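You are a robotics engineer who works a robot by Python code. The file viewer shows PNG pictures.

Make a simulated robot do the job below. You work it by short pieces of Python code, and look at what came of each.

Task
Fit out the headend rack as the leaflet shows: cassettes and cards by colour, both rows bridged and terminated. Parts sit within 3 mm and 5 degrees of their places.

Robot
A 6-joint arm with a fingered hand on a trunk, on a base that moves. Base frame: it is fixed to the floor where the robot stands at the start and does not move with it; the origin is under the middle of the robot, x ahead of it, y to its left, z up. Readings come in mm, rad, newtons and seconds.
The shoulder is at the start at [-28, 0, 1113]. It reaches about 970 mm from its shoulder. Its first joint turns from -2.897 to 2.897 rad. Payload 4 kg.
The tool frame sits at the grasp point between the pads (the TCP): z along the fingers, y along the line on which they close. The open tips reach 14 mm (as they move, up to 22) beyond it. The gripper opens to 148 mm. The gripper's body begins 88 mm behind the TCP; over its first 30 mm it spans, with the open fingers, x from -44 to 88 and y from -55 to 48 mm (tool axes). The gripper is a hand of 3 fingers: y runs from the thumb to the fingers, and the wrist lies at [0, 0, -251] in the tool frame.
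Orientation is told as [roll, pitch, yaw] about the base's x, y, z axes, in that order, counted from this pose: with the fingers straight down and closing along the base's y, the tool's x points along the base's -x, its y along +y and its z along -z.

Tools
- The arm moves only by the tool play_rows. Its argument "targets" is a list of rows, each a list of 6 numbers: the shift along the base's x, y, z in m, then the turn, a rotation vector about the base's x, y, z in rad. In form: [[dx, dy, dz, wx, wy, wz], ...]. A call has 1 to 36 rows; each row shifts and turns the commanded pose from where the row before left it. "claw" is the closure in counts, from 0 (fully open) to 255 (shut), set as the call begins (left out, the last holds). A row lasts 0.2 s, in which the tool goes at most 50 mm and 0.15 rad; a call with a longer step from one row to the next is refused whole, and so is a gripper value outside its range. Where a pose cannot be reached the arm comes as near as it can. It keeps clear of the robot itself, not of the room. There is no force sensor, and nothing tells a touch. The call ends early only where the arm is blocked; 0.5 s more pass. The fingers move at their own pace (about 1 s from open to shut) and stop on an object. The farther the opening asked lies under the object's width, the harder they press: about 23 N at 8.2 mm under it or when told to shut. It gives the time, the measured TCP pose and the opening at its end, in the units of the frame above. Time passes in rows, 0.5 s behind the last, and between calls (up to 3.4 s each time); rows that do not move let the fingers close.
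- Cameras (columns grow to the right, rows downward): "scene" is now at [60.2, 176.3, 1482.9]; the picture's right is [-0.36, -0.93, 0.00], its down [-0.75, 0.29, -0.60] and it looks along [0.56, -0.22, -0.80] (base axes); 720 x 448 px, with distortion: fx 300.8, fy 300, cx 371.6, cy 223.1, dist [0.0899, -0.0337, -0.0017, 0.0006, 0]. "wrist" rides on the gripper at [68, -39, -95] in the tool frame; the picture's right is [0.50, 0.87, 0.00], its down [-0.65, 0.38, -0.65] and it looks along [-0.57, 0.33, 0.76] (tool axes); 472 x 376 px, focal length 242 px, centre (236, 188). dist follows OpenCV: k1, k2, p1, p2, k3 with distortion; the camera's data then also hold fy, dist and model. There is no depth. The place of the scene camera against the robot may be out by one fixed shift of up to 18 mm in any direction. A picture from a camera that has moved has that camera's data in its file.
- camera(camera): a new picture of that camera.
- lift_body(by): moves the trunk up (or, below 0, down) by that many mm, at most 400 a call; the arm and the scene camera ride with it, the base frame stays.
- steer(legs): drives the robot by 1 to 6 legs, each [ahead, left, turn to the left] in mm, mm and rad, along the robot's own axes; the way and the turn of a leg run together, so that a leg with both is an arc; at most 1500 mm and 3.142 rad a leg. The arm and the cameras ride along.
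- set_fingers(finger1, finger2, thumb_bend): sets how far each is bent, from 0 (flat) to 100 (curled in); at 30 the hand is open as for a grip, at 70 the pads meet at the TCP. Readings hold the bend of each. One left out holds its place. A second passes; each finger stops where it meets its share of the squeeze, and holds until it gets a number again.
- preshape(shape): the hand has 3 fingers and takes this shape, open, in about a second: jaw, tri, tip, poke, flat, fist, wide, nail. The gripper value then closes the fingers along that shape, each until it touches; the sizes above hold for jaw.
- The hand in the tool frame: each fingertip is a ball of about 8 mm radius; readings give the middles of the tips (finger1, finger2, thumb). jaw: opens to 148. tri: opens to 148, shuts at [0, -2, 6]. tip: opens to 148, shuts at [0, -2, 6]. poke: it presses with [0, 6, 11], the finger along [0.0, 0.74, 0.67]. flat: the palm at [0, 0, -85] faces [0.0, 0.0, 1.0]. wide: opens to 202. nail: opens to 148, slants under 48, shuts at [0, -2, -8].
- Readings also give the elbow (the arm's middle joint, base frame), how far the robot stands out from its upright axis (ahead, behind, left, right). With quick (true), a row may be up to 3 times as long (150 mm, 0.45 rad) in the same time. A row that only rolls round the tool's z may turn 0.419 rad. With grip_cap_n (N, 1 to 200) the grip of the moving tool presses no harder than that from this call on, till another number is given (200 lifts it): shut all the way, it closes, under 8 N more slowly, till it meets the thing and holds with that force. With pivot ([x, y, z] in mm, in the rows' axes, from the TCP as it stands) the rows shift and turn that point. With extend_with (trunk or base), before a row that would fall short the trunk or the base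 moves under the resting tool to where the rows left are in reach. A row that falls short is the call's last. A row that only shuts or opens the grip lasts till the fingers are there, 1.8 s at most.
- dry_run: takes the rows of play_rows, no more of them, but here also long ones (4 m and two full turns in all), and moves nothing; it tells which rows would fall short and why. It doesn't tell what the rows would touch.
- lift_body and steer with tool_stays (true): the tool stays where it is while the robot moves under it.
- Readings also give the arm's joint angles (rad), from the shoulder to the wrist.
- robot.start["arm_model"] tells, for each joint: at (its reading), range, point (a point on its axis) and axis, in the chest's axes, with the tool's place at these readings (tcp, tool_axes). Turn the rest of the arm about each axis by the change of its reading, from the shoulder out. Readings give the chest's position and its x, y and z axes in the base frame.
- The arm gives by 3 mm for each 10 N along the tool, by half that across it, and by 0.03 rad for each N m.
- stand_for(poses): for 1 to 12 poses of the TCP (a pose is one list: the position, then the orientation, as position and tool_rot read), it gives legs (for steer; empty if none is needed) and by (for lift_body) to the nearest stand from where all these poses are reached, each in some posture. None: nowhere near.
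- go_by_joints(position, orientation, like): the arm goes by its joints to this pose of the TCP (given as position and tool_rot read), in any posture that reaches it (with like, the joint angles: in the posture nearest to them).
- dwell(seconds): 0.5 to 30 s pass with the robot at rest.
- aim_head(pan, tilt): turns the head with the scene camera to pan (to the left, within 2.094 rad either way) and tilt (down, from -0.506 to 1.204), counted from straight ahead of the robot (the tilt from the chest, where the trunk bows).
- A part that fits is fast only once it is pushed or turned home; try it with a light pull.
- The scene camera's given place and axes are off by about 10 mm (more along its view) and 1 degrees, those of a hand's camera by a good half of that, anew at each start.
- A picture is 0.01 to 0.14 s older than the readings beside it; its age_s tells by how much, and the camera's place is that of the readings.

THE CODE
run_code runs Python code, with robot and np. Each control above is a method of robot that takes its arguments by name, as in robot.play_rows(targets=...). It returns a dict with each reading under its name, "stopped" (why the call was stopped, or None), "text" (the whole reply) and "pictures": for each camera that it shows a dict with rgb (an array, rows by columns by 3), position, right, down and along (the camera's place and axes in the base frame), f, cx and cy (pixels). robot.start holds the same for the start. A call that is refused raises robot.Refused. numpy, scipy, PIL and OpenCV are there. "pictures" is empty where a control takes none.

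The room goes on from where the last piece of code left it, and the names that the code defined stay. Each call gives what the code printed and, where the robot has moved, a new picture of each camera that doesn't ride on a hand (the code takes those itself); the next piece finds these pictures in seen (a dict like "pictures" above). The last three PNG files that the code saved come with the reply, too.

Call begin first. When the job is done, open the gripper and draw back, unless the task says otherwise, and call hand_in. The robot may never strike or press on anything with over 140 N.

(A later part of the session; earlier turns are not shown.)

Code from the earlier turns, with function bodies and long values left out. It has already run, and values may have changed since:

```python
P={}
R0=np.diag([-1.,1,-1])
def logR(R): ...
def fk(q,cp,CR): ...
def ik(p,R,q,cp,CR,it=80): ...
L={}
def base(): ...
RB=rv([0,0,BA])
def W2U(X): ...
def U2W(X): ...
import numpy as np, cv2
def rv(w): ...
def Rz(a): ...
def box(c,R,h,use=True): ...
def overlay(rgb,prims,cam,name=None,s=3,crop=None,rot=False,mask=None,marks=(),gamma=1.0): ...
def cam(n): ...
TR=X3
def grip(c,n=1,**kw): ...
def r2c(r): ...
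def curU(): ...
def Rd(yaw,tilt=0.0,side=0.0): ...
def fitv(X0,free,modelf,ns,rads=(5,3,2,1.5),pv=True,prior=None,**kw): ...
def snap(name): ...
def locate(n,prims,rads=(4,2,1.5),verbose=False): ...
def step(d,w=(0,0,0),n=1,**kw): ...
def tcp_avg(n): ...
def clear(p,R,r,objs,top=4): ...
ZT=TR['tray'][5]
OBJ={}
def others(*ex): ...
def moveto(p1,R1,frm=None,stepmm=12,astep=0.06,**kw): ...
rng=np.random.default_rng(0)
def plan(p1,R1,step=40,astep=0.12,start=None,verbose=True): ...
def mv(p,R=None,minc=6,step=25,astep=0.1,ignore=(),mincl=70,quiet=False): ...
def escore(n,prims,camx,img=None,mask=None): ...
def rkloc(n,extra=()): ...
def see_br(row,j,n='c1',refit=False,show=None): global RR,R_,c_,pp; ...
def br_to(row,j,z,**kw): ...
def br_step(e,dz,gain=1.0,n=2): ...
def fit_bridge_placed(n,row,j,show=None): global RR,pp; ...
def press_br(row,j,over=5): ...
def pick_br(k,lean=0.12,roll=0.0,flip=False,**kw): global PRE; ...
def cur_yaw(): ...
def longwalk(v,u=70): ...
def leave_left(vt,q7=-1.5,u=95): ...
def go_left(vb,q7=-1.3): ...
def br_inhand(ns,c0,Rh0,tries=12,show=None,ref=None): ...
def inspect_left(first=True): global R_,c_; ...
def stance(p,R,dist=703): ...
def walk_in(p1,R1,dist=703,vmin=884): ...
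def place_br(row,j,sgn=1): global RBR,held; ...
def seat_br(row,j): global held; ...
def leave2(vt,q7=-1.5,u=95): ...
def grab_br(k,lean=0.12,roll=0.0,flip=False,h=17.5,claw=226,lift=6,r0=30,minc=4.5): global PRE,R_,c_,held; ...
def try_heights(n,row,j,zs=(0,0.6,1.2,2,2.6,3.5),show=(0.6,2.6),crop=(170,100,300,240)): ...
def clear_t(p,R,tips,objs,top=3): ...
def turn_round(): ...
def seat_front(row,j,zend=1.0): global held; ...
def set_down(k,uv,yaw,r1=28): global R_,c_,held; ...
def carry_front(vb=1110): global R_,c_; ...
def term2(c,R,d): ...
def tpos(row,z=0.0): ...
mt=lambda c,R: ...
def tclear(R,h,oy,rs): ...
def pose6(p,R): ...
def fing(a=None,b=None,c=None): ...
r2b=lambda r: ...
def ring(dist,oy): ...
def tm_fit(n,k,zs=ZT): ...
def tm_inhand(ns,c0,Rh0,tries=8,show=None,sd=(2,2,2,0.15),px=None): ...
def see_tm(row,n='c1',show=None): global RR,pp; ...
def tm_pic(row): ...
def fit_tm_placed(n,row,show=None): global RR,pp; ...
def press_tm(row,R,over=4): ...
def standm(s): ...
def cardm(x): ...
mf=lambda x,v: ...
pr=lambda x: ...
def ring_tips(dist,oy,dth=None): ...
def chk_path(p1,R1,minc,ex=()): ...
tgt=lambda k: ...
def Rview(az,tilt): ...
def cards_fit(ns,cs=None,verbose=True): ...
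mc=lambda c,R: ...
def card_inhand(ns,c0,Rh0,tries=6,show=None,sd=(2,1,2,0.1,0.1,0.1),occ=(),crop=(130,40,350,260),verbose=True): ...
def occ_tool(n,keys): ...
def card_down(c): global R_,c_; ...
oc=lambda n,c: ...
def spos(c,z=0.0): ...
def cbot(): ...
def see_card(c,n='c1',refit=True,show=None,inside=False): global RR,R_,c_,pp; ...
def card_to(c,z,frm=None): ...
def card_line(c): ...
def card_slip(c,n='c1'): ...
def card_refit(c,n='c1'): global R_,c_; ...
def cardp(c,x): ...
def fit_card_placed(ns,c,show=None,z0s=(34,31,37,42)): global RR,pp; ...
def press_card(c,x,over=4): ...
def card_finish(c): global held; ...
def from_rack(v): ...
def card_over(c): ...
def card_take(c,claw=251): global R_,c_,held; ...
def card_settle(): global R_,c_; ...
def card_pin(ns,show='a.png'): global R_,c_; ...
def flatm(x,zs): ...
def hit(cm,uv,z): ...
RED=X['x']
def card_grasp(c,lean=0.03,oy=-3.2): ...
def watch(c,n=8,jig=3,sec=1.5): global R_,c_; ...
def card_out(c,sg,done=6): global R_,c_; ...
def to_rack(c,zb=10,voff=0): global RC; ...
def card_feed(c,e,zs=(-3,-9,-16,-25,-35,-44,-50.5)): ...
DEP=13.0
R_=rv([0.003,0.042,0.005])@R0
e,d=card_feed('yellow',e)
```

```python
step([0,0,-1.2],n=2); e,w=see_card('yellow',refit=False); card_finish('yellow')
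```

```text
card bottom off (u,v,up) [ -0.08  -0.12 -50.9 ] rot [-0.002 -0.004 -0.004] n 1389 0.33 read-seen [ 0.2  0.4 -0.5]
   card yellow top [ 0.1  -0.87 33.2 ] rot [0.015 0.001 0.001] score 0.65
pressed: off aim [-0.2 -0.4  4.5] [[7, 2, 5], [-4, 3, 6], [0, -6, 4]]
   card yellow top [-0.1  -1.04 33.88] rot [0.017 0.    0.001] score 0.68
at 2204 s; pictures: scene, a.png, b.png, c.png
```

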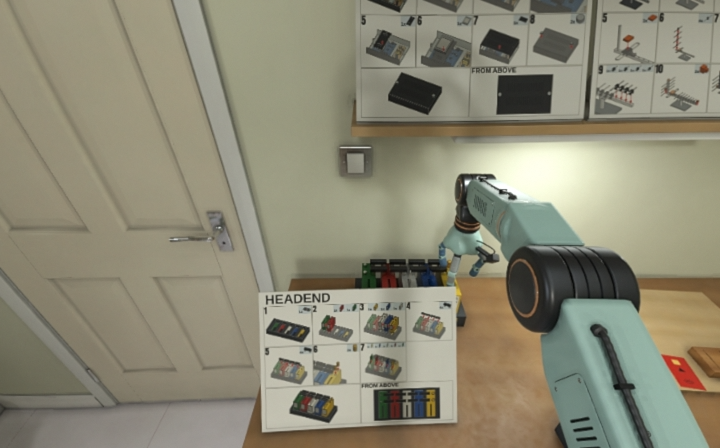

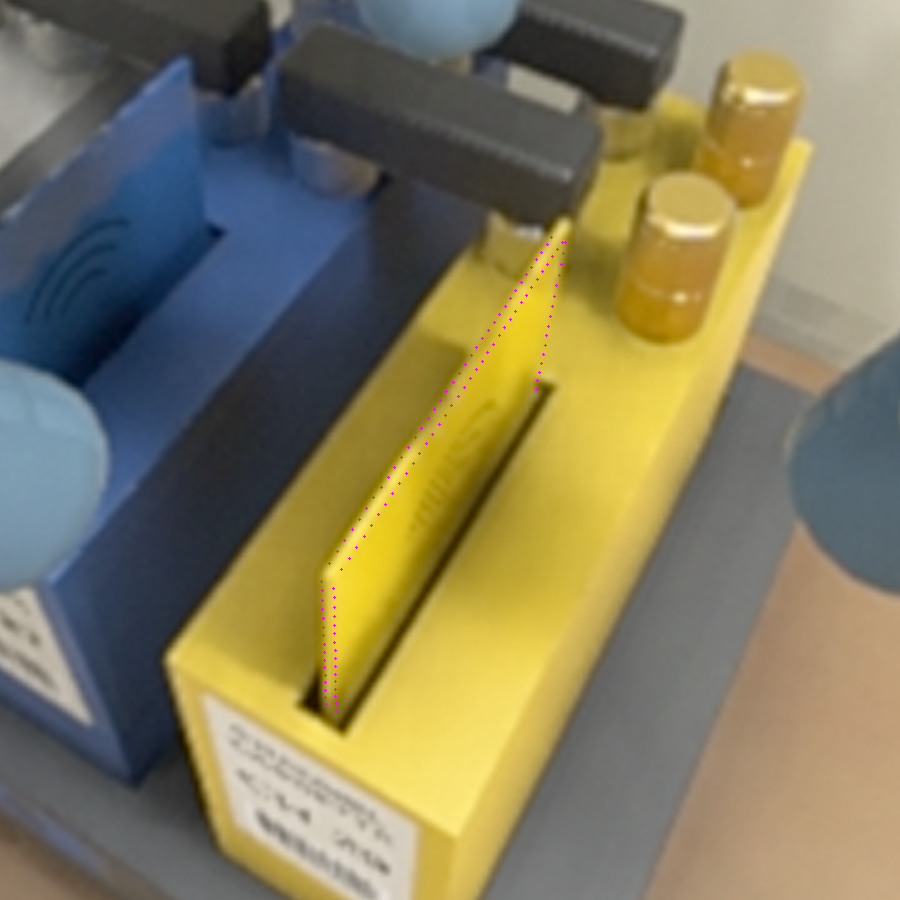

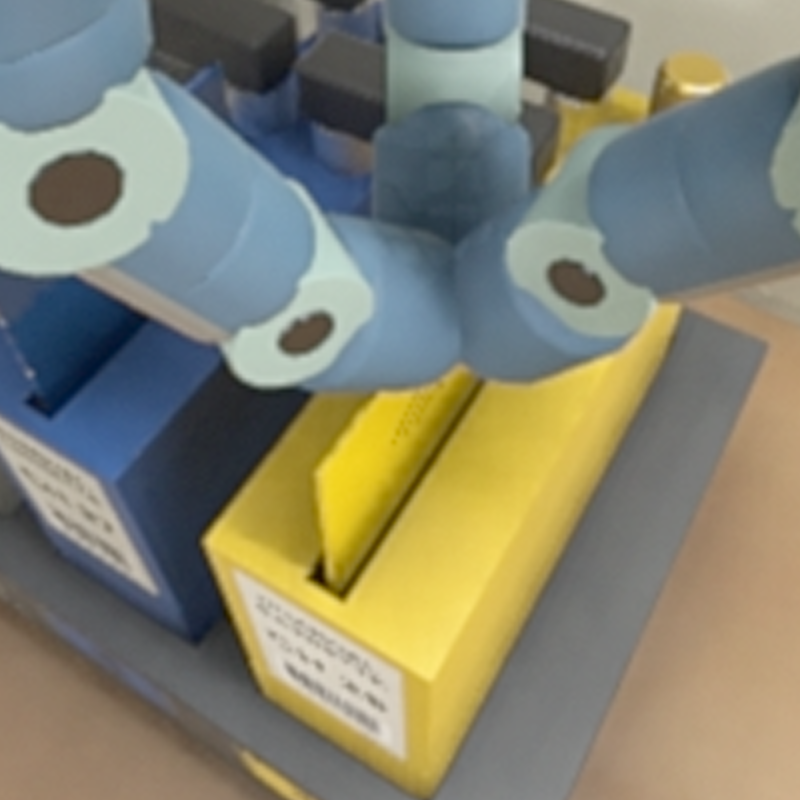

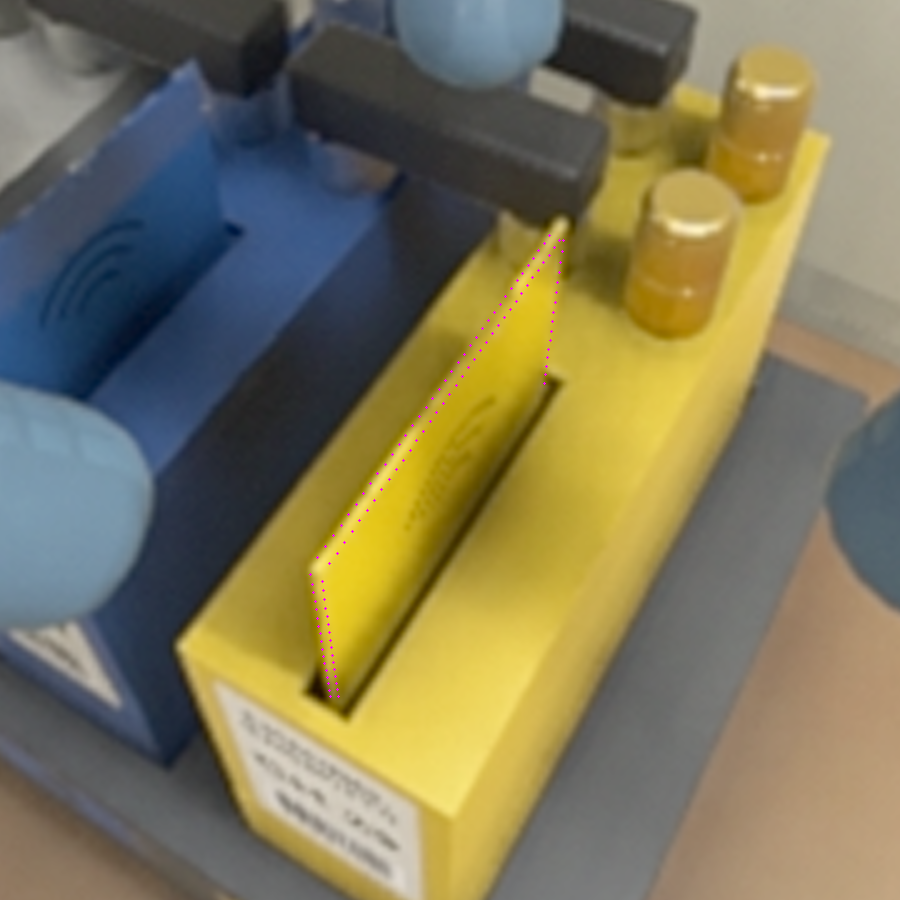

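```python
from_rack(-400); print(W2U(base()[0]),curU()[0])
print(TR, ZT, RED)
print(OBJ['tray'],OBJ['bench'],OBJ['printer'])
```

```text
walk (100, -60, 0.0) clear (21.1, 'card_yellow', 'f20', np.int64(1)) base now [ 98.9 -62.4   0. ] -0.006
walk (50, -400, 0.0) clear (142.7, 'printer', 'f10', np.int64(8)) base now [  46.9 -401.2    0. ] -0.014
[  46.866 -401.297    0.   ] [ 649.947 -398.993 1010.9  ]
{'he': array([ 3.239, -1.99 ,  5.051,  0.012,  0.011, -0.004]), 'd': array([ 64.741,  19.902,  91.322,  15.932,  47.841,  10.978,   4.382,  10.02 , -61.523,  -4.154,   3.253]), 'z': array([928.11]), 'yellow': array([ 785.598, -286.264,    3.028]), 'red': array([ 747.201, -416.131,    1.08 ]), 'green': array([ 772.194, -427.46 ,   -1.604]), 'blue': array([ 747.623, -566.387,    3.277]), 'white': array([ 624.945, -360.496,    1.497]), 't0': array([ 0.006, -0.323, -0.343,  0.   ,  0.001,  0.   ]), 't1': array([ 0.36 , -0.11 ,  0.972,  0.   , -0.   , -0.001]), 't2': array([ 0.069,  0.146,  0.041, -0.   , -0.001, -0.002]), 't3': array([-0.106,  0.117,  0.038, -0.   ,  0.   ,  0.001]), 't4': array([ 0.201, -0.006,  0.146, -0.   ,  0.   ,  0.   ]), 't5': array([-0.272, -0.125, -0.823,  0.   , -0.   , -0.   ]), 't6': array([-0.453,  0.45 , -0.26 , -0.001, -0.   , -0.   ]), 't7': array([-0.083, -0.255, -0.101,  0.   , -0.001,  0.   ]), 'br0': array([ 644.63 , -249.458,   -0.911]), 'br1': array([ 696.137, -313.979,    0.173]), 'br2': array([ 742.001, -519.243,    0.009]), 'br3': array([ 731.243, -639.441,   -0.36 ]), 'br4': array([ 802.202, -645.246,    0.062]), 'br5': array([833.885, 509.111,  -1.551]), 'br6': array([ 764.707, -443.983,    2.936]), 'br7': array([ 882.325, -295.583,    1.555]), 'tm0': array([ 637.681, -385.429]), 'tm1': array([ 804.083, -254.006]), 'stand': array([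 640.011, -548.261,   -0.073,   34.843,   95.665,   23.622]), 'cd': array([ 26.766,   0.6  ,  68.   , 916.386,  37.854,   0.   ]), 'bd': array([24.269,  6.463, 11.736, 13.644, 18.04 ,  6.211]), 'td': array([ 6.592, 20.517]), 'tray': array([ 741.811, -448.708,   -0.071,  164.281,  219.057,  828.219]), 'b0': array([ 0.383, -0.781,  0.077,  0.001,  0.   ,  0.   ]), 'b1': array([-0.407,  0.532,  0.429, -0.   , -0.   ,  0.   ]), 'b2': array([ 0.3  ,  0.353, -0.178, -0.   ,  0.001,  0.001])} 828.2190437738009 [ 627.833 -397.659   -0.191]
[('box', array([ 741.811, -448.708,  825.219]), array([[ 0.997,  0.071,  0.   ],
       [-0.071,  0.997,  0.   ],
       [ 0.   ,  0.   ,  1.   ]]), array([164.281, 219.057,   3.   ]), 'top')] [('box', array([ 662., -150.,  810.]), array([[1., 0., 0.],
       [0., 1., 0.],
       [0., 0., 1.]]), array([296., 780.,  12.]), False)] [('box', array([455., -90., 862.]), array([[ 0.995, -0.1  ,  0.   ],
       [ 0.1  ,  0.995,  0.   ],
       [ 0.   ,  0.   ,  1.   ]]), array([70., 70., 40.]), False)]
at 2213 s; pictures: scene
```

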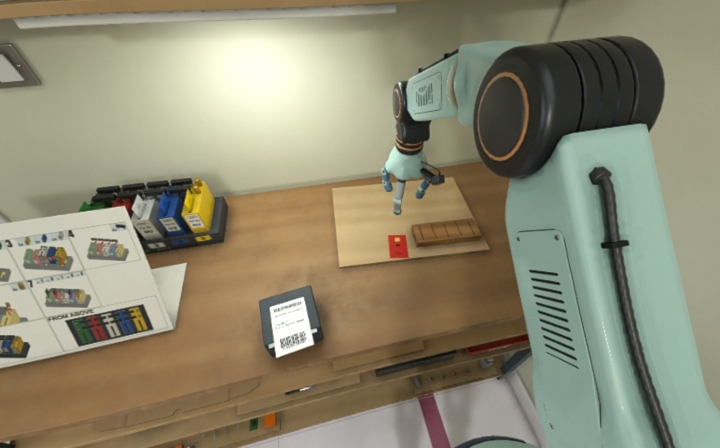

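```python
cpW=np.array(L['chest position'],float); CRW=np.array(L['chest axes'],float).T
o,Rb=base(); cp_l=Rb.T@(cpW-o); CR_l=Rb.T@CRW; print(cp_l,CR_l.round(3)); 
print(np.abs(fk(np.array(L['joint angles']),cpW,CRW)[0]-np.array(L['position'])).max())
def chestU(u,v,hd=0,dz=0): return np.array([u,v,dz])+Rz(hd)@cp_l, Rz(hd)@CR_l
RH=np.array([[0,-1,0],[0,0,-1],[1,0,0.]]).T   # x=-v,y=-z,z=+u
def sols(p,R,ch,n=40):
    out=[]
    for i in range(n):
        q=np.array([rng.uniform(-2,2),rng.uniform(0,1.5),0,rng.uniform(0.5,2),rng.uniform(-2.8,2.8),rng.uniform(-2,2),rng.uniform(-3,3)])
        q,e=ik(p,R,q,*ch)
        if e<0.5 and not any(np.abs(q-x).max()<0.1 for x in out): out.append(q)
    return out
for b in [(60,120),(60,0),(-100,0),(-250,-100),(-400,-400)]:
    ch=chestU(*b)
    print(b)
    for q in sols(np.array([345,-420,824.]),RH,ch):
        qs=[q]; ok=True
        for s in np.linspace(0,1,19)[1:]:
            R=rv([0,s*np.pi/2,0])@RH; far=np.array([423+s*60,-420,823+s*20]); q,e=ik(far-R@[0,-2,78],R,q,*ch); qs.append(q); ok&=e<0.5
        qs=np.array(qs); print('   ',qs[0].round(2),qs[9].round(2),qs[-1].round(2),ok,'min|q6|',np.abs(qs[:,5]).min().round(2),'elbow',fk(qs[0],*ch)[2][2].round())
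```

```text
[ -37.074    3.059 1165.9  ] [[ 0.997 -0.006  0.08 ]
 [ 0.006  1.     0.001]
 [-0.08   0.     0.997]]
1.1450283358715296
(60, 120)
    [1.45 1.56 0.   1.17 1.72 1.59 0.41] [1.27 1.   0.   1.51 1.31 0.85 0.85] [0.91 1.12 0.   0.81 0.07 1.16 2.21] True min|q6| 0.73 elbow [  97. -249. 1127.]
    [ 1.45  1.56  0.    1.17 -1.42 -1.59 -2.73] [ 1.27  1.    0.    1.51 -1.83 -0.85 -2.29] [ 0.91  1.12  0.    0.79 -2.86 -1.18 -0.93] False min|q6| 0.73 elbow [  97. -249. 1127.]
(60, 0)
    [1.42 1.45 0.   1.65 1.73 1.64 0.04] [1.19 0.83 0.   1.96 1.64 0.78 0.47] [0.79 0.84 0.   1.39 0.08 0.86 2.31] True min|q6| 0.52 elbow [ 114. -368. 1167.]
(-100, 0)
    [ 1.08  1.44  0.    1.5  -1.07 -1.56 -2.97] [ 0.91  0.92  0.    1.66 -1.49 -0.64 -2.36] [ 0.63  1.36  0.    0.27 -2.86 -1.45 -0.64] False min|q6| 0.53 elbow [  72. -328. 1158.]
    [1.08 1.44 0.   1.5  2.07 1.56 0.17] [0.91 0.92 0.   1.66 1.65 0.64 0.78] [0.63 1.39 0.   0.21 0.05 1.47 2.51] True min|q6| 0.53 elbow [  72. -328. 1159.]
(-250, -100)
    [ 0.71  1.43  0.    1.47 -0.71 -1.46 -2.98] [ 0.6   0.97  0.    1.48 -1.41 -0.44 -2.16] [ 0.42  1.28  0.    0.42 -2.86 -1.36 -0.43] False min|q6| 0.4 elbow [  29. -341. 1156.]
    [0.71 1.43 0.   1.47 2.43 1.46 0.16] [0.6  0.97 0.   1.48 1.74 0.44 0.98] [0.42 1.28 0.   0.43 0.03 1.34 2.72] False min|q6| 0.4 elbow [  29. -341. 1156.]
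(-400, -400)
at 2213 s; pictures: none, as the robot has not moved
```

```python
grip(r2c(13),2,grip_cap_n=200)
def flat_fit(ns,x0,zs,show='a.png',extra=[],tilt=False):
    best=None
    for d in ((0,0,0),(2,0,0),(-2,0,0),(0,2,0),(0,-2,0),(0,0,.05),(0,0,-.05)):
        X,V=fitv(dict(x=np.array(x0,float)+d),dict(x=None),lambda x,v:flatm(x['x'],zs),ns,rads=(7,4,2.5,1.5),pv=False,verbose=False)
        sc=np.mean([escore(n,flatm(X['x'],zs),cam(n)) for n in ns])
        if best is None or sc>best[0]: best=(sc,X['x'])
    print('flat',best[1].round(3),'score',round(best[0],2))
    if show: overlay(P[ns[-1]]['rgb'],flatm(best[1],zs)+extra,cam(ns[-1]),show,s=3,rot=True,gamma=0.8)
    return best[1]
mv([660,-402,900],Rd(-0.19)); snap('f0'); RED=flat_fit(['f0'],RED,ZT,extra=OBJ['tray']+OBJ['stand'])
pl=plan(U2W([400,-400,840]),RB@Rd(0),25,0.1,verbose=True); print(pl[1].round(2) if pl else None)
print(clear(np.array([655,-402,845.]),Rd(-0.19),13,others('card_red','tray','bench')))
```

```text
mv [ 660 -402  900] q [-0.    0.89  0.    1.29 -0.    0.88 -1.39] shelf 165 clear (49.2, 'stand', 'th0', np.int64(9))
flat [ 627.561 -397.863   -0.192] score 0.66
plan q [-0.    0.62  0.    2.29 -0.    0.15 -1.58] wrist [ 400. -400. 1091.] shelf cl 241
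[-0.    0.62  0.    2.29 -0.    0.15 -1.58]
[(13.5, 'stand', 'th1'), (226.7, 'printer', 'f11'), (245.0, 'wall', 'palm'), (469.3, 'rack', 'palm')]
at 2217 s; pictures: scene, a.png
```

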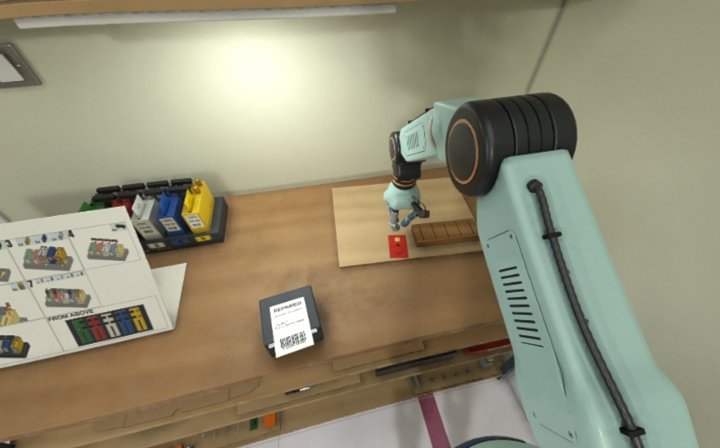

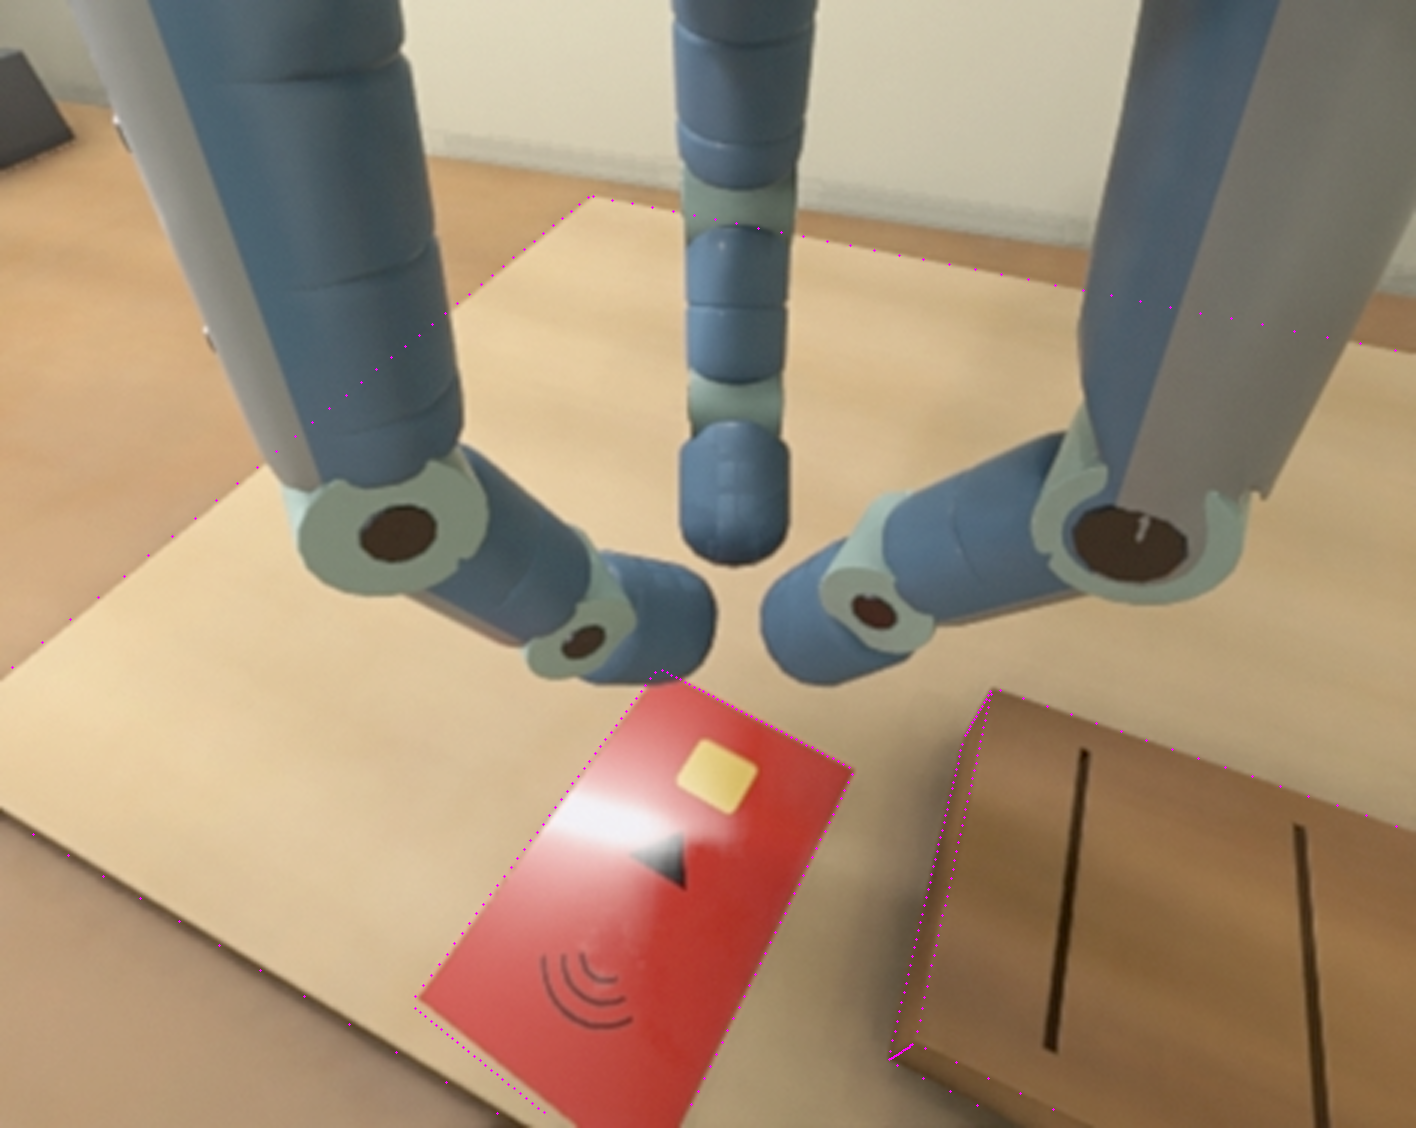

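```python
ax=Rz(RED[2])@[1,0,0]; tgt_=np.array([RED[0],RED[1],0])+ax*23
Rr_=Rd(RED[2]); mv([tgt_[0],tgt_[1],862],Rr_,minc=4); snap('f1'); RED=flat_fit(['f1'],RED,ZT,show=None)
p,R=tcp_avg('f1'); print(p,logR(R@Rr_.T))
ax=Rz(RED[2])@[1,0,0]; tgt_=np.array([RED[0],RED[1],0])+ax*23
moveto([tgt_[0],tgt_[1],850],Rr_,(p,R),stepmm=4); zc=850
for i in range(6):
    snap('f1'); p,R=tcp_avg('f1'); a,Ra,inf=locate('f1',flatm(RED,ZT)+OBJ['stand']+OBJ['tray'],rads=(3,2,1.5))
    print('cmd',zc,'read',p.round(1),'seen',a.round(1),logR(R@Rr_.T).round(3),np.round(L['fingertips'],1)[:,2])
    if i<5: step([0,0,-1.2],n=1); zc-=1.2
overlay(P['f1']['rgb'],flatm(RED,ZT)+OBJ['tray']+OBJ['stand'],cam('f1'),'a.png',s=3,rot=True,gamma=0.8);
```

```text
mv [ 650. -402.  862.] q [-0.    0.93  0.    1.34 -0.    0.79 -1.39] shelf 239 clear (17.9, 'card_red', 'f10', np.int64(3))
flat [ 628.34  -398.119   -0.19 ] score 0.88
[ 650.116 -403.255  864.629] [-0.    -0.006  0.004]
cmd 850 read [ 651.7 -400.2  849.8] seen [ 651.4 -400.9  849.6] [-0.003  0.001  0.002] [5.7 4.8 6.2]
cmd 848.8 read [ 652.2 -401.1  847.4] seen [ 651.4 -401.8  848.3] [-0.003  0.002  0.002] [5.7 4.8 6.2]
cmd 847.5999999999999 read [ 652.  -400.9  846.7] seen [ 651.4 -401.9  847.2] [-0.003  0.002  0.002] [5.7 4.8 6.2]
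cmd 846.3999999999999 read [ 652.  -401.5  845.3] seen [ 651.4 -402.   845.7] [-0.003  0.001  0.002] [5.7 4.8 6.2]
cmd 845.1999999999998 read [ 652.  -401.6  844.4] seen [ 651.6 -402.3  845.4] [-0.003  0.002  0.002] [5.7 4.8 6.2]
cmd 843.9999999999998 read [ 652.1 -401.6  844.3] seen [ 651.6 -402.3  845.3] [-0.004  0.002  0.002] [5.7 4.8 6.2]
at 2221 s; pictures: scene, a.png
```

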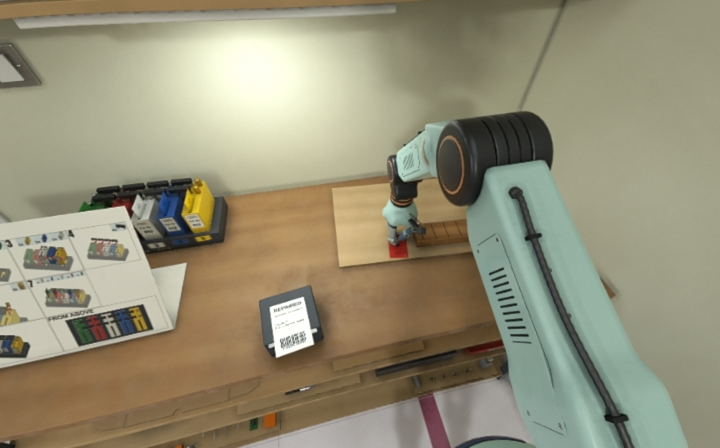

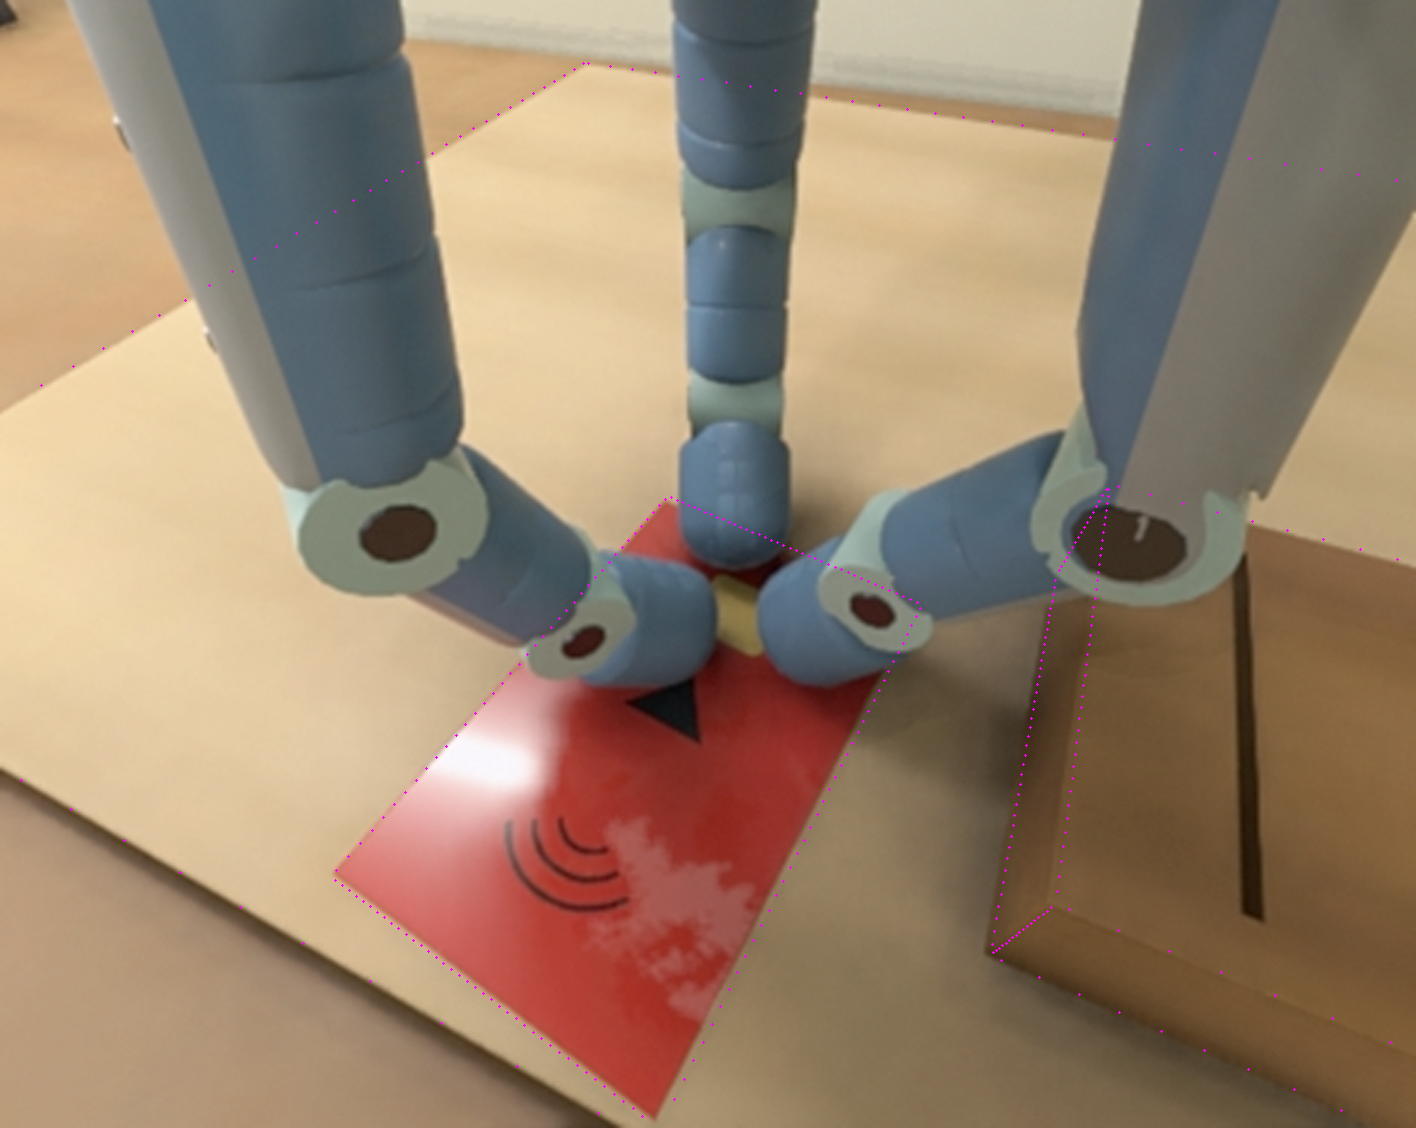

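```python
step(-ax*12,n=4); snap('f1'); p,R=tcp_avg('f1'); print(p.round(1))
x=flat_fit(['f1'],RED+np.r_[-ax[:2]*12,0],ZT,extra=OBJ['tray']+OBJ['stand']); print((x-RED).round(2))
```

```text
[ 640.8 -399.2  844. ]
flat [ 620.452 -395.806   -0.185] score 0.72
[-7.89  2.31  0.  ]
at 2223 s; pictures: scene, a.png
```

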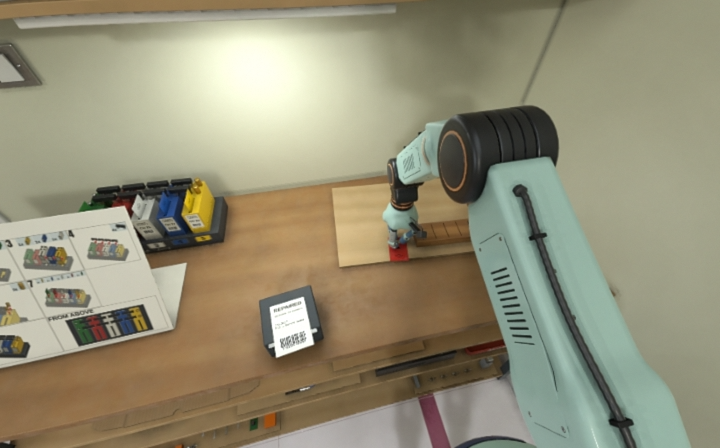

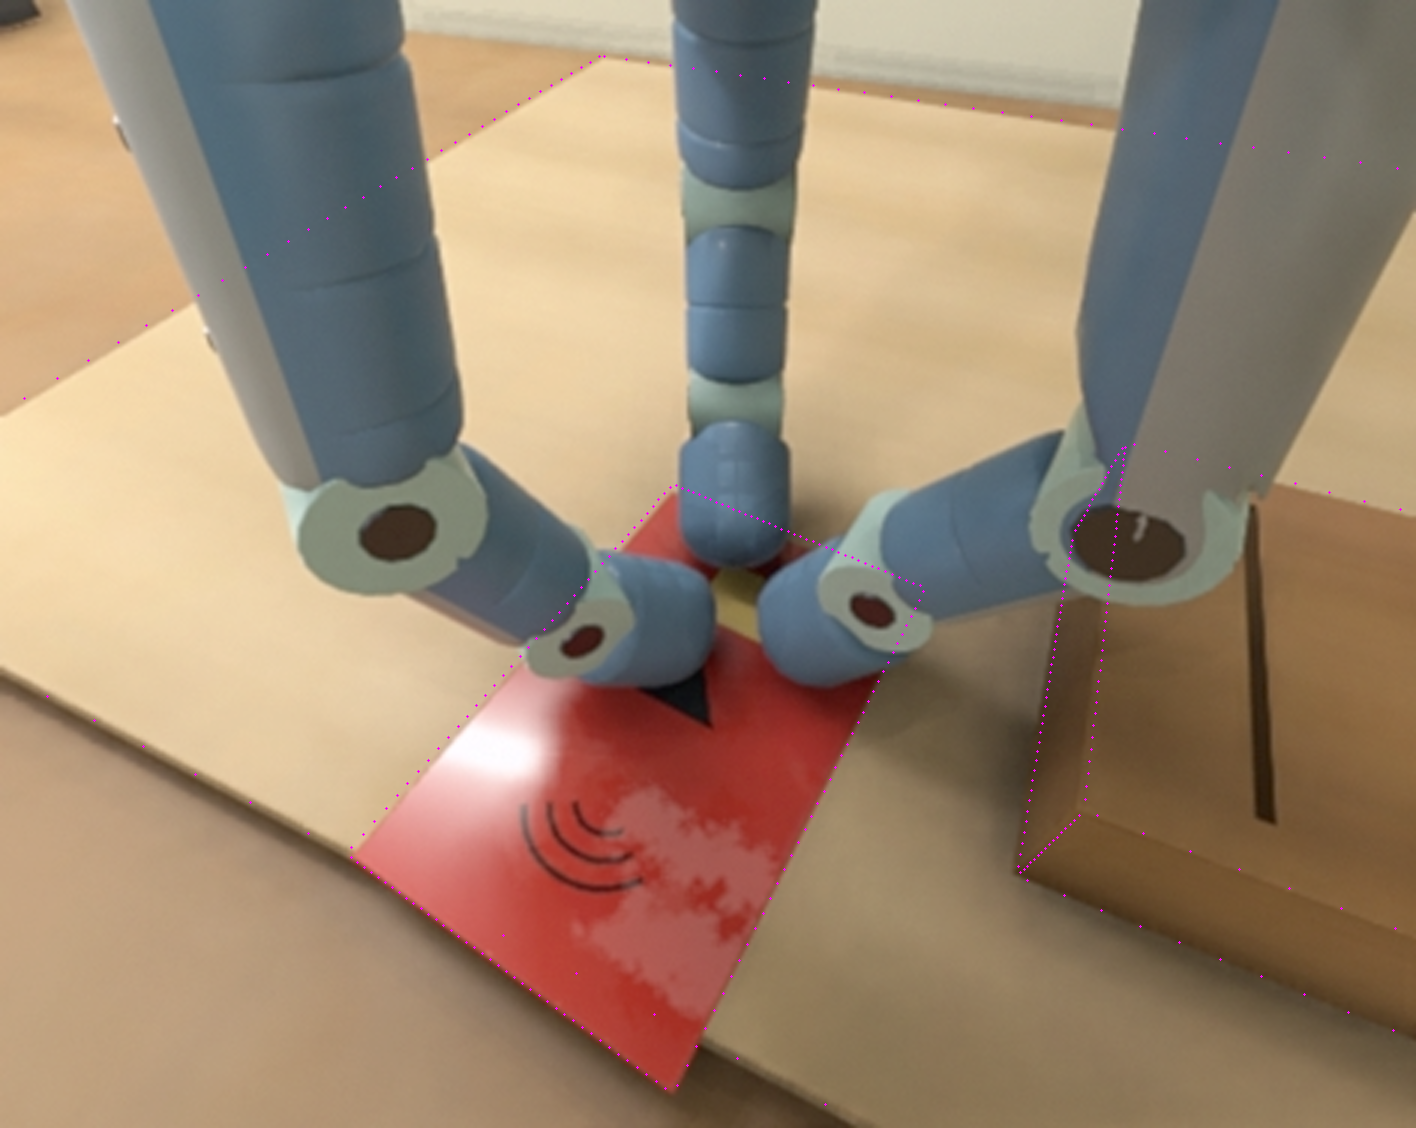

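```python
RED=x
def drag(d,w=0,dz=0,zs=None,n=None,show='a.png',extra=None):
    global RED
    zs=ZT if zs is None else zs; p0,R0_=tcp_avg('f1'); d=np.array([d[0],d[1],dz],float)
    step(d,[0,0,w],n=n or int(np.linalg.norm(d)/4)+2); snap('f1'); p,R=tcp_avg('f1'); dw=logR(R@R0_.T)[2]
    g=np.r_[(p+Rz(dw)@(np.r_[RED[:2],p0[2]]-p0))[:2],RED[2]+dw]
    x=flat_fit(['f1'],g,zs,show=show,extra=OBJ['tray']+OBJ['stand'] if extra is None else extra); print('   tcp',p.round(1),'slip',(x-g).round(2),'tcp in card',(Rz(x[2]).T@(p-np.r_[x[:2],0]))[:2].round(1)); RED=x; OBJ['card_red']=flatm(RED,zs)
step([0,0,-0.6],n=1); drag([-24,0],0.08)
```

```text
flat [ 597.997 -395.335   -0.173] score 0.45
   tcp [ 616.1 -398.3  845.5] slip [ 2.44  1.02 -0.06] tcp in card [18.3  0.2]
at 2225 s; pictures: scene, a.png
```

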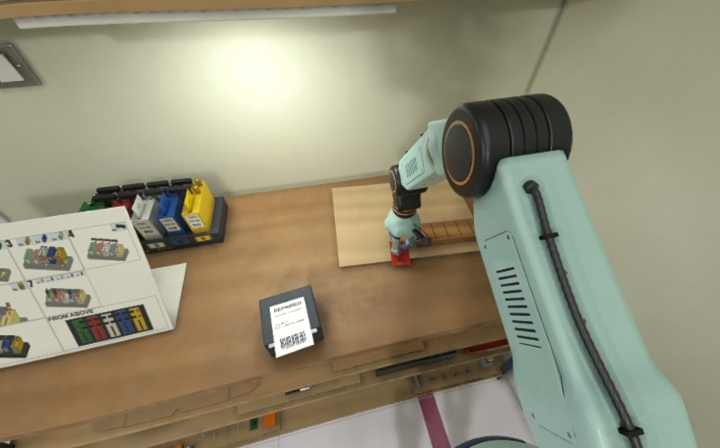

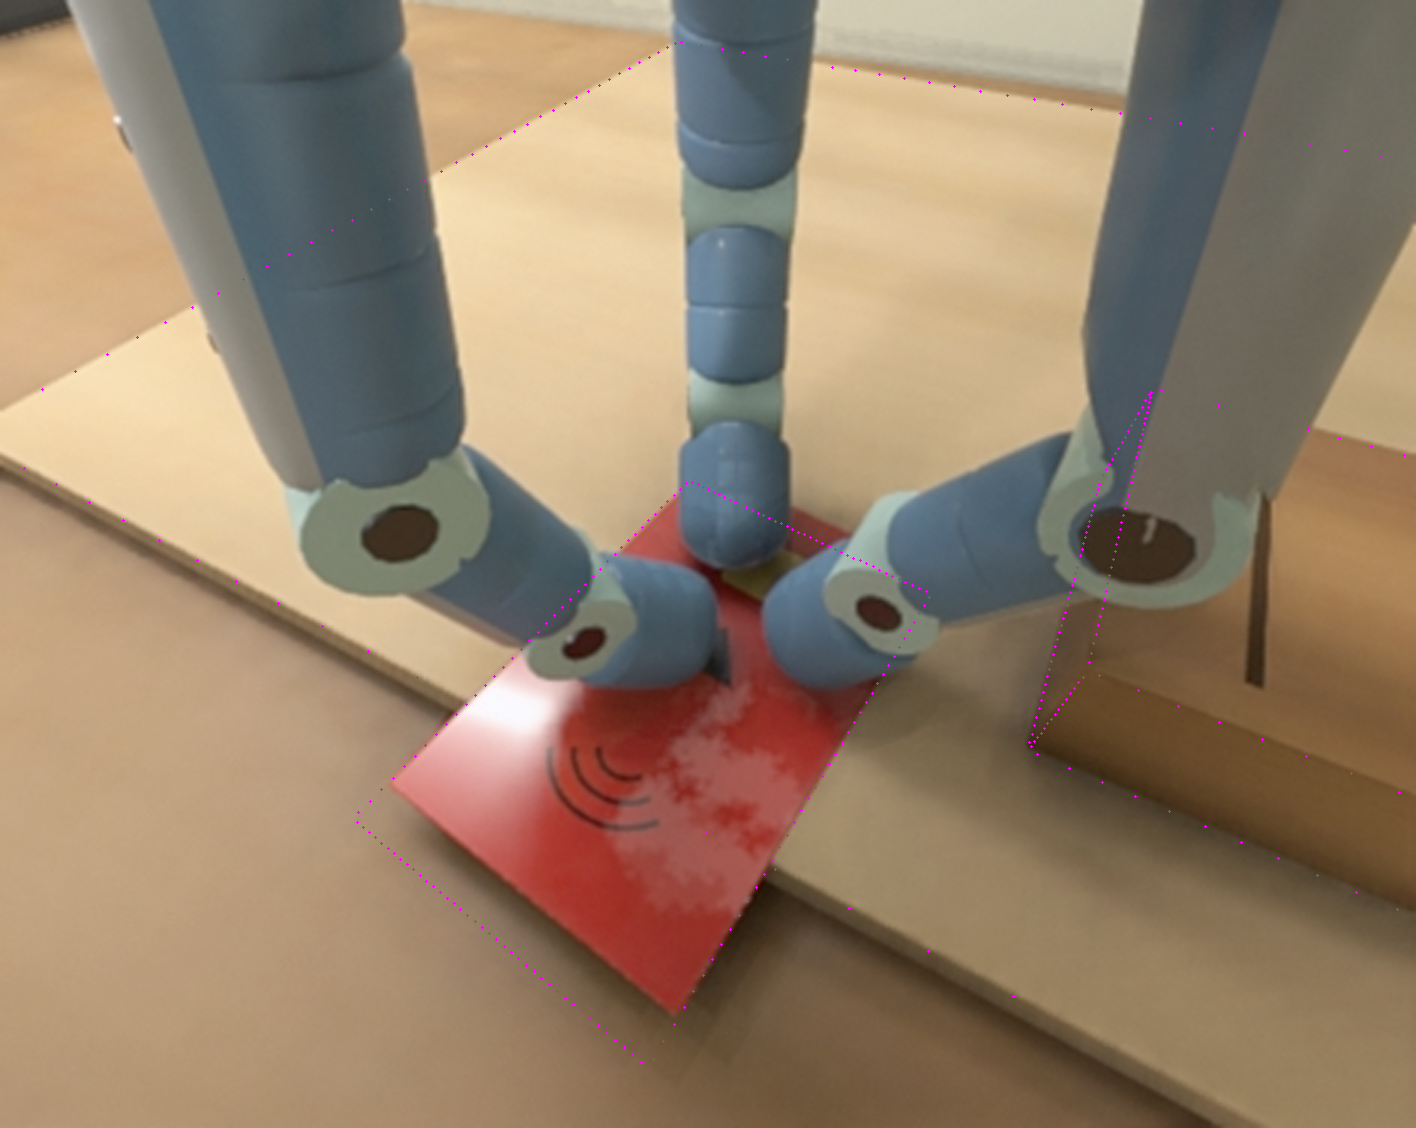

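```python
def flat_fit(ns,x0,zs,show='a.png',extra=[],span=16):
    best=None; x0=np.array(x0,float); a=np.r_[np.cos(x0[2]),np.sin(x0[2]),0]
    for s in np.arange(-span,span+1,4):
      for dy in (0,0.07,-0.07):
        X,V=fitv(dict(x=x0+a*s+[0,0,dy]),dict(x=None),lambda x,v:flatm(x['x'],zs),ns,rads=(9,5,2.5,1.5),pv=False,verbose=False)
        sc=np.mean([escore(n,flatm(X['x'],zs),cam(n)) for n in ns])
        if best is None or sc>best[0]: best=(sc,X['x'])
    print('flat',best[1].round(3),'score',round(best[0],2))
    if show: overlay(P[ns[-1]]['rgb'],flatm(best[1],zs)+extra,cam(ns[-1]),show,s=3,rot=True,gamma=0.8)
    return best[1]
def flatm(x,zs): return [box([x[0],x[1],zs+0.7],Rz(x[2]),[42.7,26.8,0.7],'top')]
def restroke(s,zs,press=2.2,yaw=None,up=9):
    global RED
    step([0,0,up],n=2); snap('f1'); RED=flat_fit(['f1'],RED,zs,show=None); p,R=tcp_avg('f1'); ax=Rz(RED[2])@[1,0,0]; t=np.array([RED[0],RED[1],zs+1.4+15.8])+ax*s
    Rr_=Rd(RED[2] if yaw is None else yaw); moveto(t+[0,0,6],Rr_,(p,R),stepmm=10); snap('f1'); p,R=tcp_avg('f1'); moveto(t-[0,0,press],Rr_,(p,R),stepmm=3); snap('f1'); print('   down',tcp_avg('f1')[0].round(1),t.round(1))
restroke(28,ZT,press=2.8); drag([-24,0],0.05)
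```

```text
Traceback (most recent call last):
  File "code232", line 16, in <module>
    restroke(28,ZT,press=2.8); drag([-24,0],0.05)
    ~~~~~~~~^^^^^^^^^^^^^^^^^
  File "code232", line 14, in restroke
    step([0,0,up],n=2); snap('f1'); RED=flat_fit(['f1'],RED,zs,show=None); p,R=tcp_avg('f1'); ax=Rz(RED[2])@[1,0,0]; t=np.array([RED[0],RED[1],zs+1.4+15.8])+ax*s
                                        ~~~~~~~~^^^^^^^^^^^^^^^^^^^^^^^^^
  File "code232", line 5, in flat_fit
    X,V=fitv(dict(x=x0+a*s+[0,0,dy]),dict(x=None),lambda x,v:flatm(x['x'],zs),ns,rads=(9,5,2.5,1.5),pv=False,verbose=False)
        ~~~~^^^^^^^^^^^^^^^^^^^^^^^^^^^^^^^^^^^^^^^^^^^^^^^^^^^^^^^^^^^^^^^^^^^^^^^^^^^^^^^^^^^^^^^^^^^^^^^^^^^^^^^^^^^^^^^
  File "code37", line 30, in fitv
    X,inf=fit(X,fr,modelf,V,camf2,rads=rads,prior=pr,**kw)
          ~~~^^^^^^^^^^^^^^^^^^^^^^^^^^^^^^^^^^^^^^^^^^^^^
ValueError: need at least one array to concatenate
at 2227 s; pictures: scene
```

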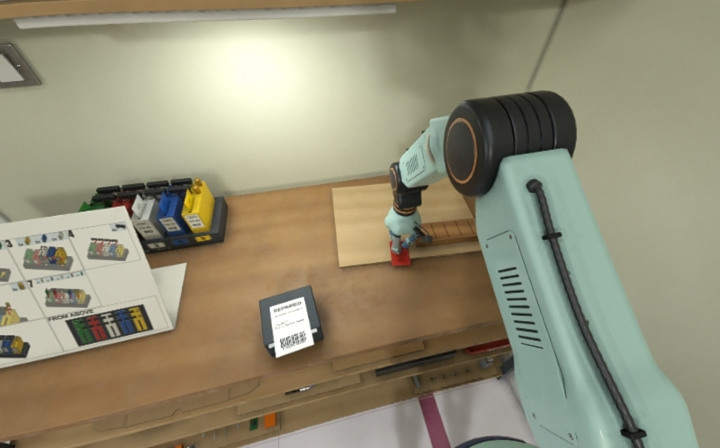

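```python
def flat_fit(ns,x0,zs,show='a.png',extra=[],span=16):
    best=None; x0=np.array(x0,float); a=np.r_[np.cos(x0[2]),np.sin(x0[2]),0]
    for s in np.arange(-span,span+1,4):
      for dy in (0,0.07,-0.07):
        try:
            X,V=fitv(dict(x=x0+a*s+[0,0,dy]),dict(x=None),lambda x,v:flatm(x['x'],zs),ns,rads=(9,5,2.5,1.5),pv=False,verbose=False)
            sc=np.mean([escore(n,flatm(X['x'],zs),cam(n)) for n in ns])
        except Exception: continue
        if best is None or sc>best[0]: best=(sc,X['x'])
    print('flat',best[1].round(3),'score',round(best[0],2))
    if show: overlay(P[ns[-1]]['rgb'],flatm(best[1],zs)+extra,cam(ns[-1]),show,s=3,rot=True,gamma=0.8)
    return best[1]
restroke(28,ZT,press=2.8,up=0.1); drag([-24,0],0.05)
```

```text
flat [ 603.836 -396.472   -0.177] score 0.91
   down [ 630.1 -400.7  845.3] [ 631.4 -401.4  845.4]
flat [ 589.86  -397.224   -0.209] score 0.88
   tcp [ 606.2 -401.7  844.5] slip [10.15  1.52 -0.08] tcp in card [16.9 -1. ]
at 2232 s; pictures: scene, a.png
```

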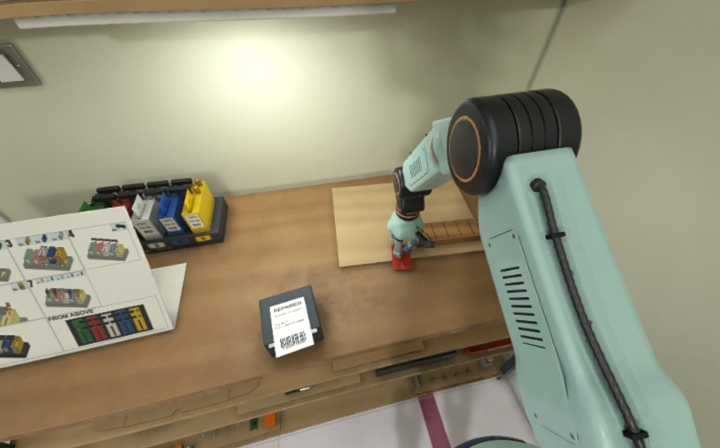

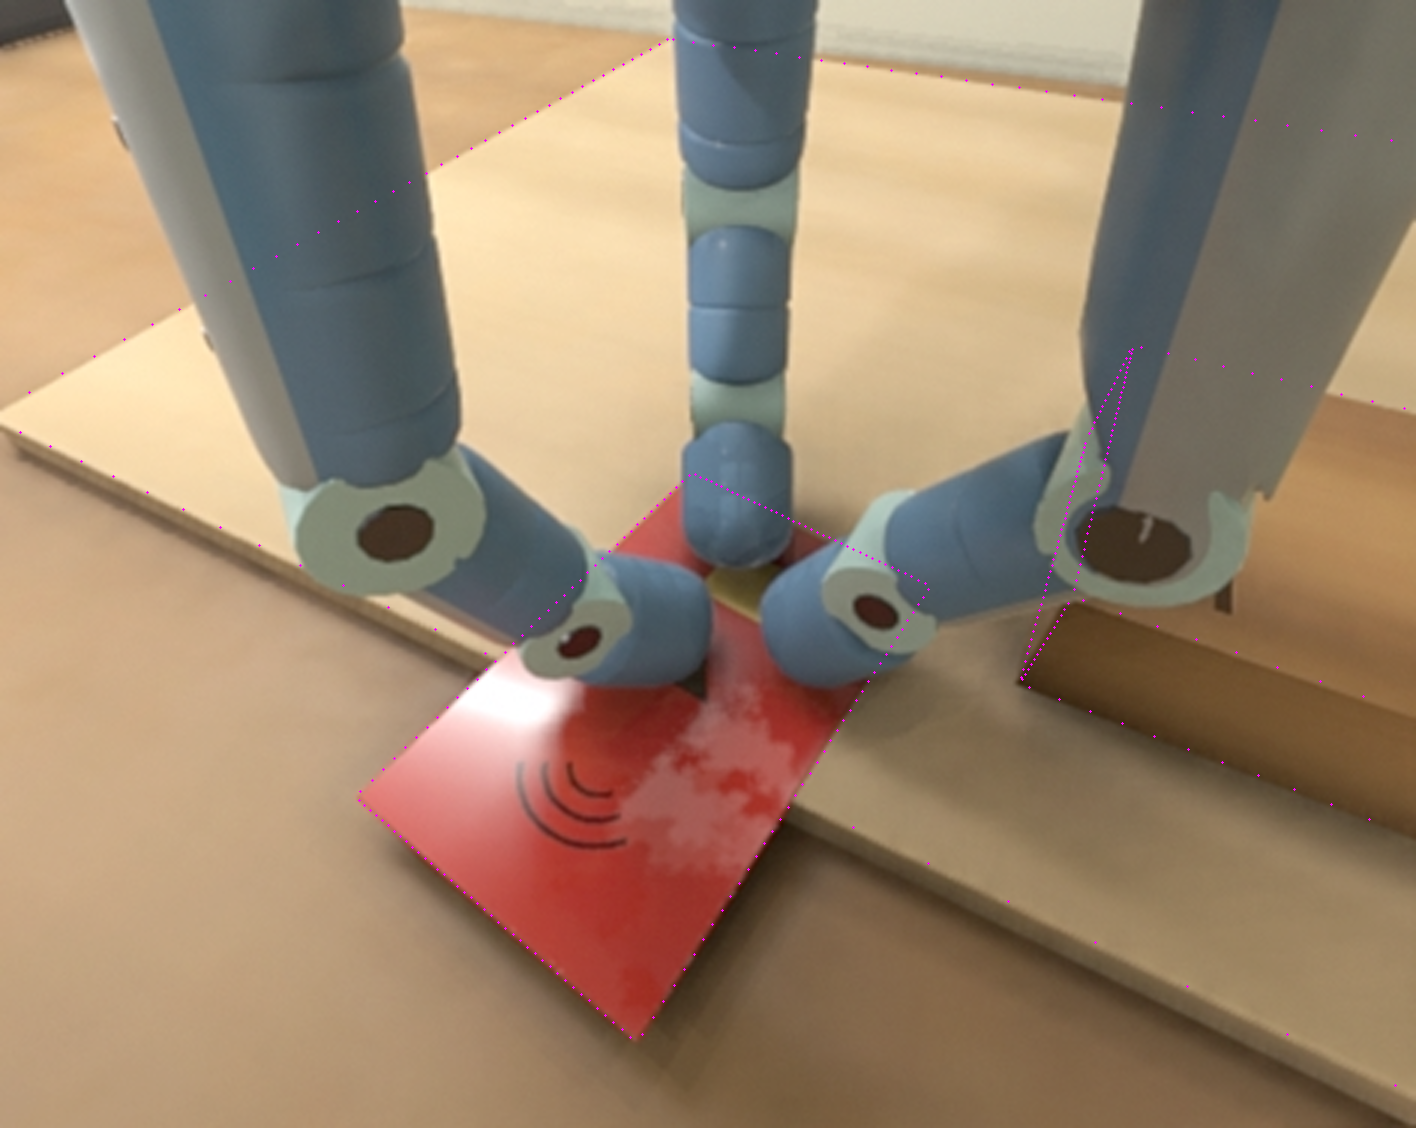

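```python
step([0,0,22],n=3); grip(r2c(19),2)
def push_pose(x,zs,gap=3,dz=0,yaw=None,tilt=0.13):
    y=x[2] if yaw is None else yaw; R=Rz(y)@Rd(-np.pi/2,-tilt); m=np.r_[x[:2],0]+Rz(x[2])@[42.7+6+gap,0,0]; m[2]=zs+9.8+dz
    return m-R@[0,9.5,6],R
p,R=push_pose(RED,ZT,gap=5); print(p,clear(p,R,19,others('bench')))
mv(p+[0,0,22],R,minc=4); snap('f1'); RED=flat_fit(['f1'],RED,ZT,extra=OBJ['tray']+OBJ['stand'],span=4)
```

```text
[ 633.941 -406.555  845.2  ] [(1.3, 'tray', 'f10'), (3.6, 'card_red', 'th0'), (4.7, 'stand', 'f21'), (180.0, 'printer', 'cam')]
mv [ 634. -407.  867.] q [0.02 0.97 0.   1.25 0.03 0.97 0.17] shelf 244 clear (18.3, 'stand', 'f20', np.int64(20))
flat [ 588.739 -396.651   -0.217] score 0.76
at 2241 s; pictures: scene, a.png
```

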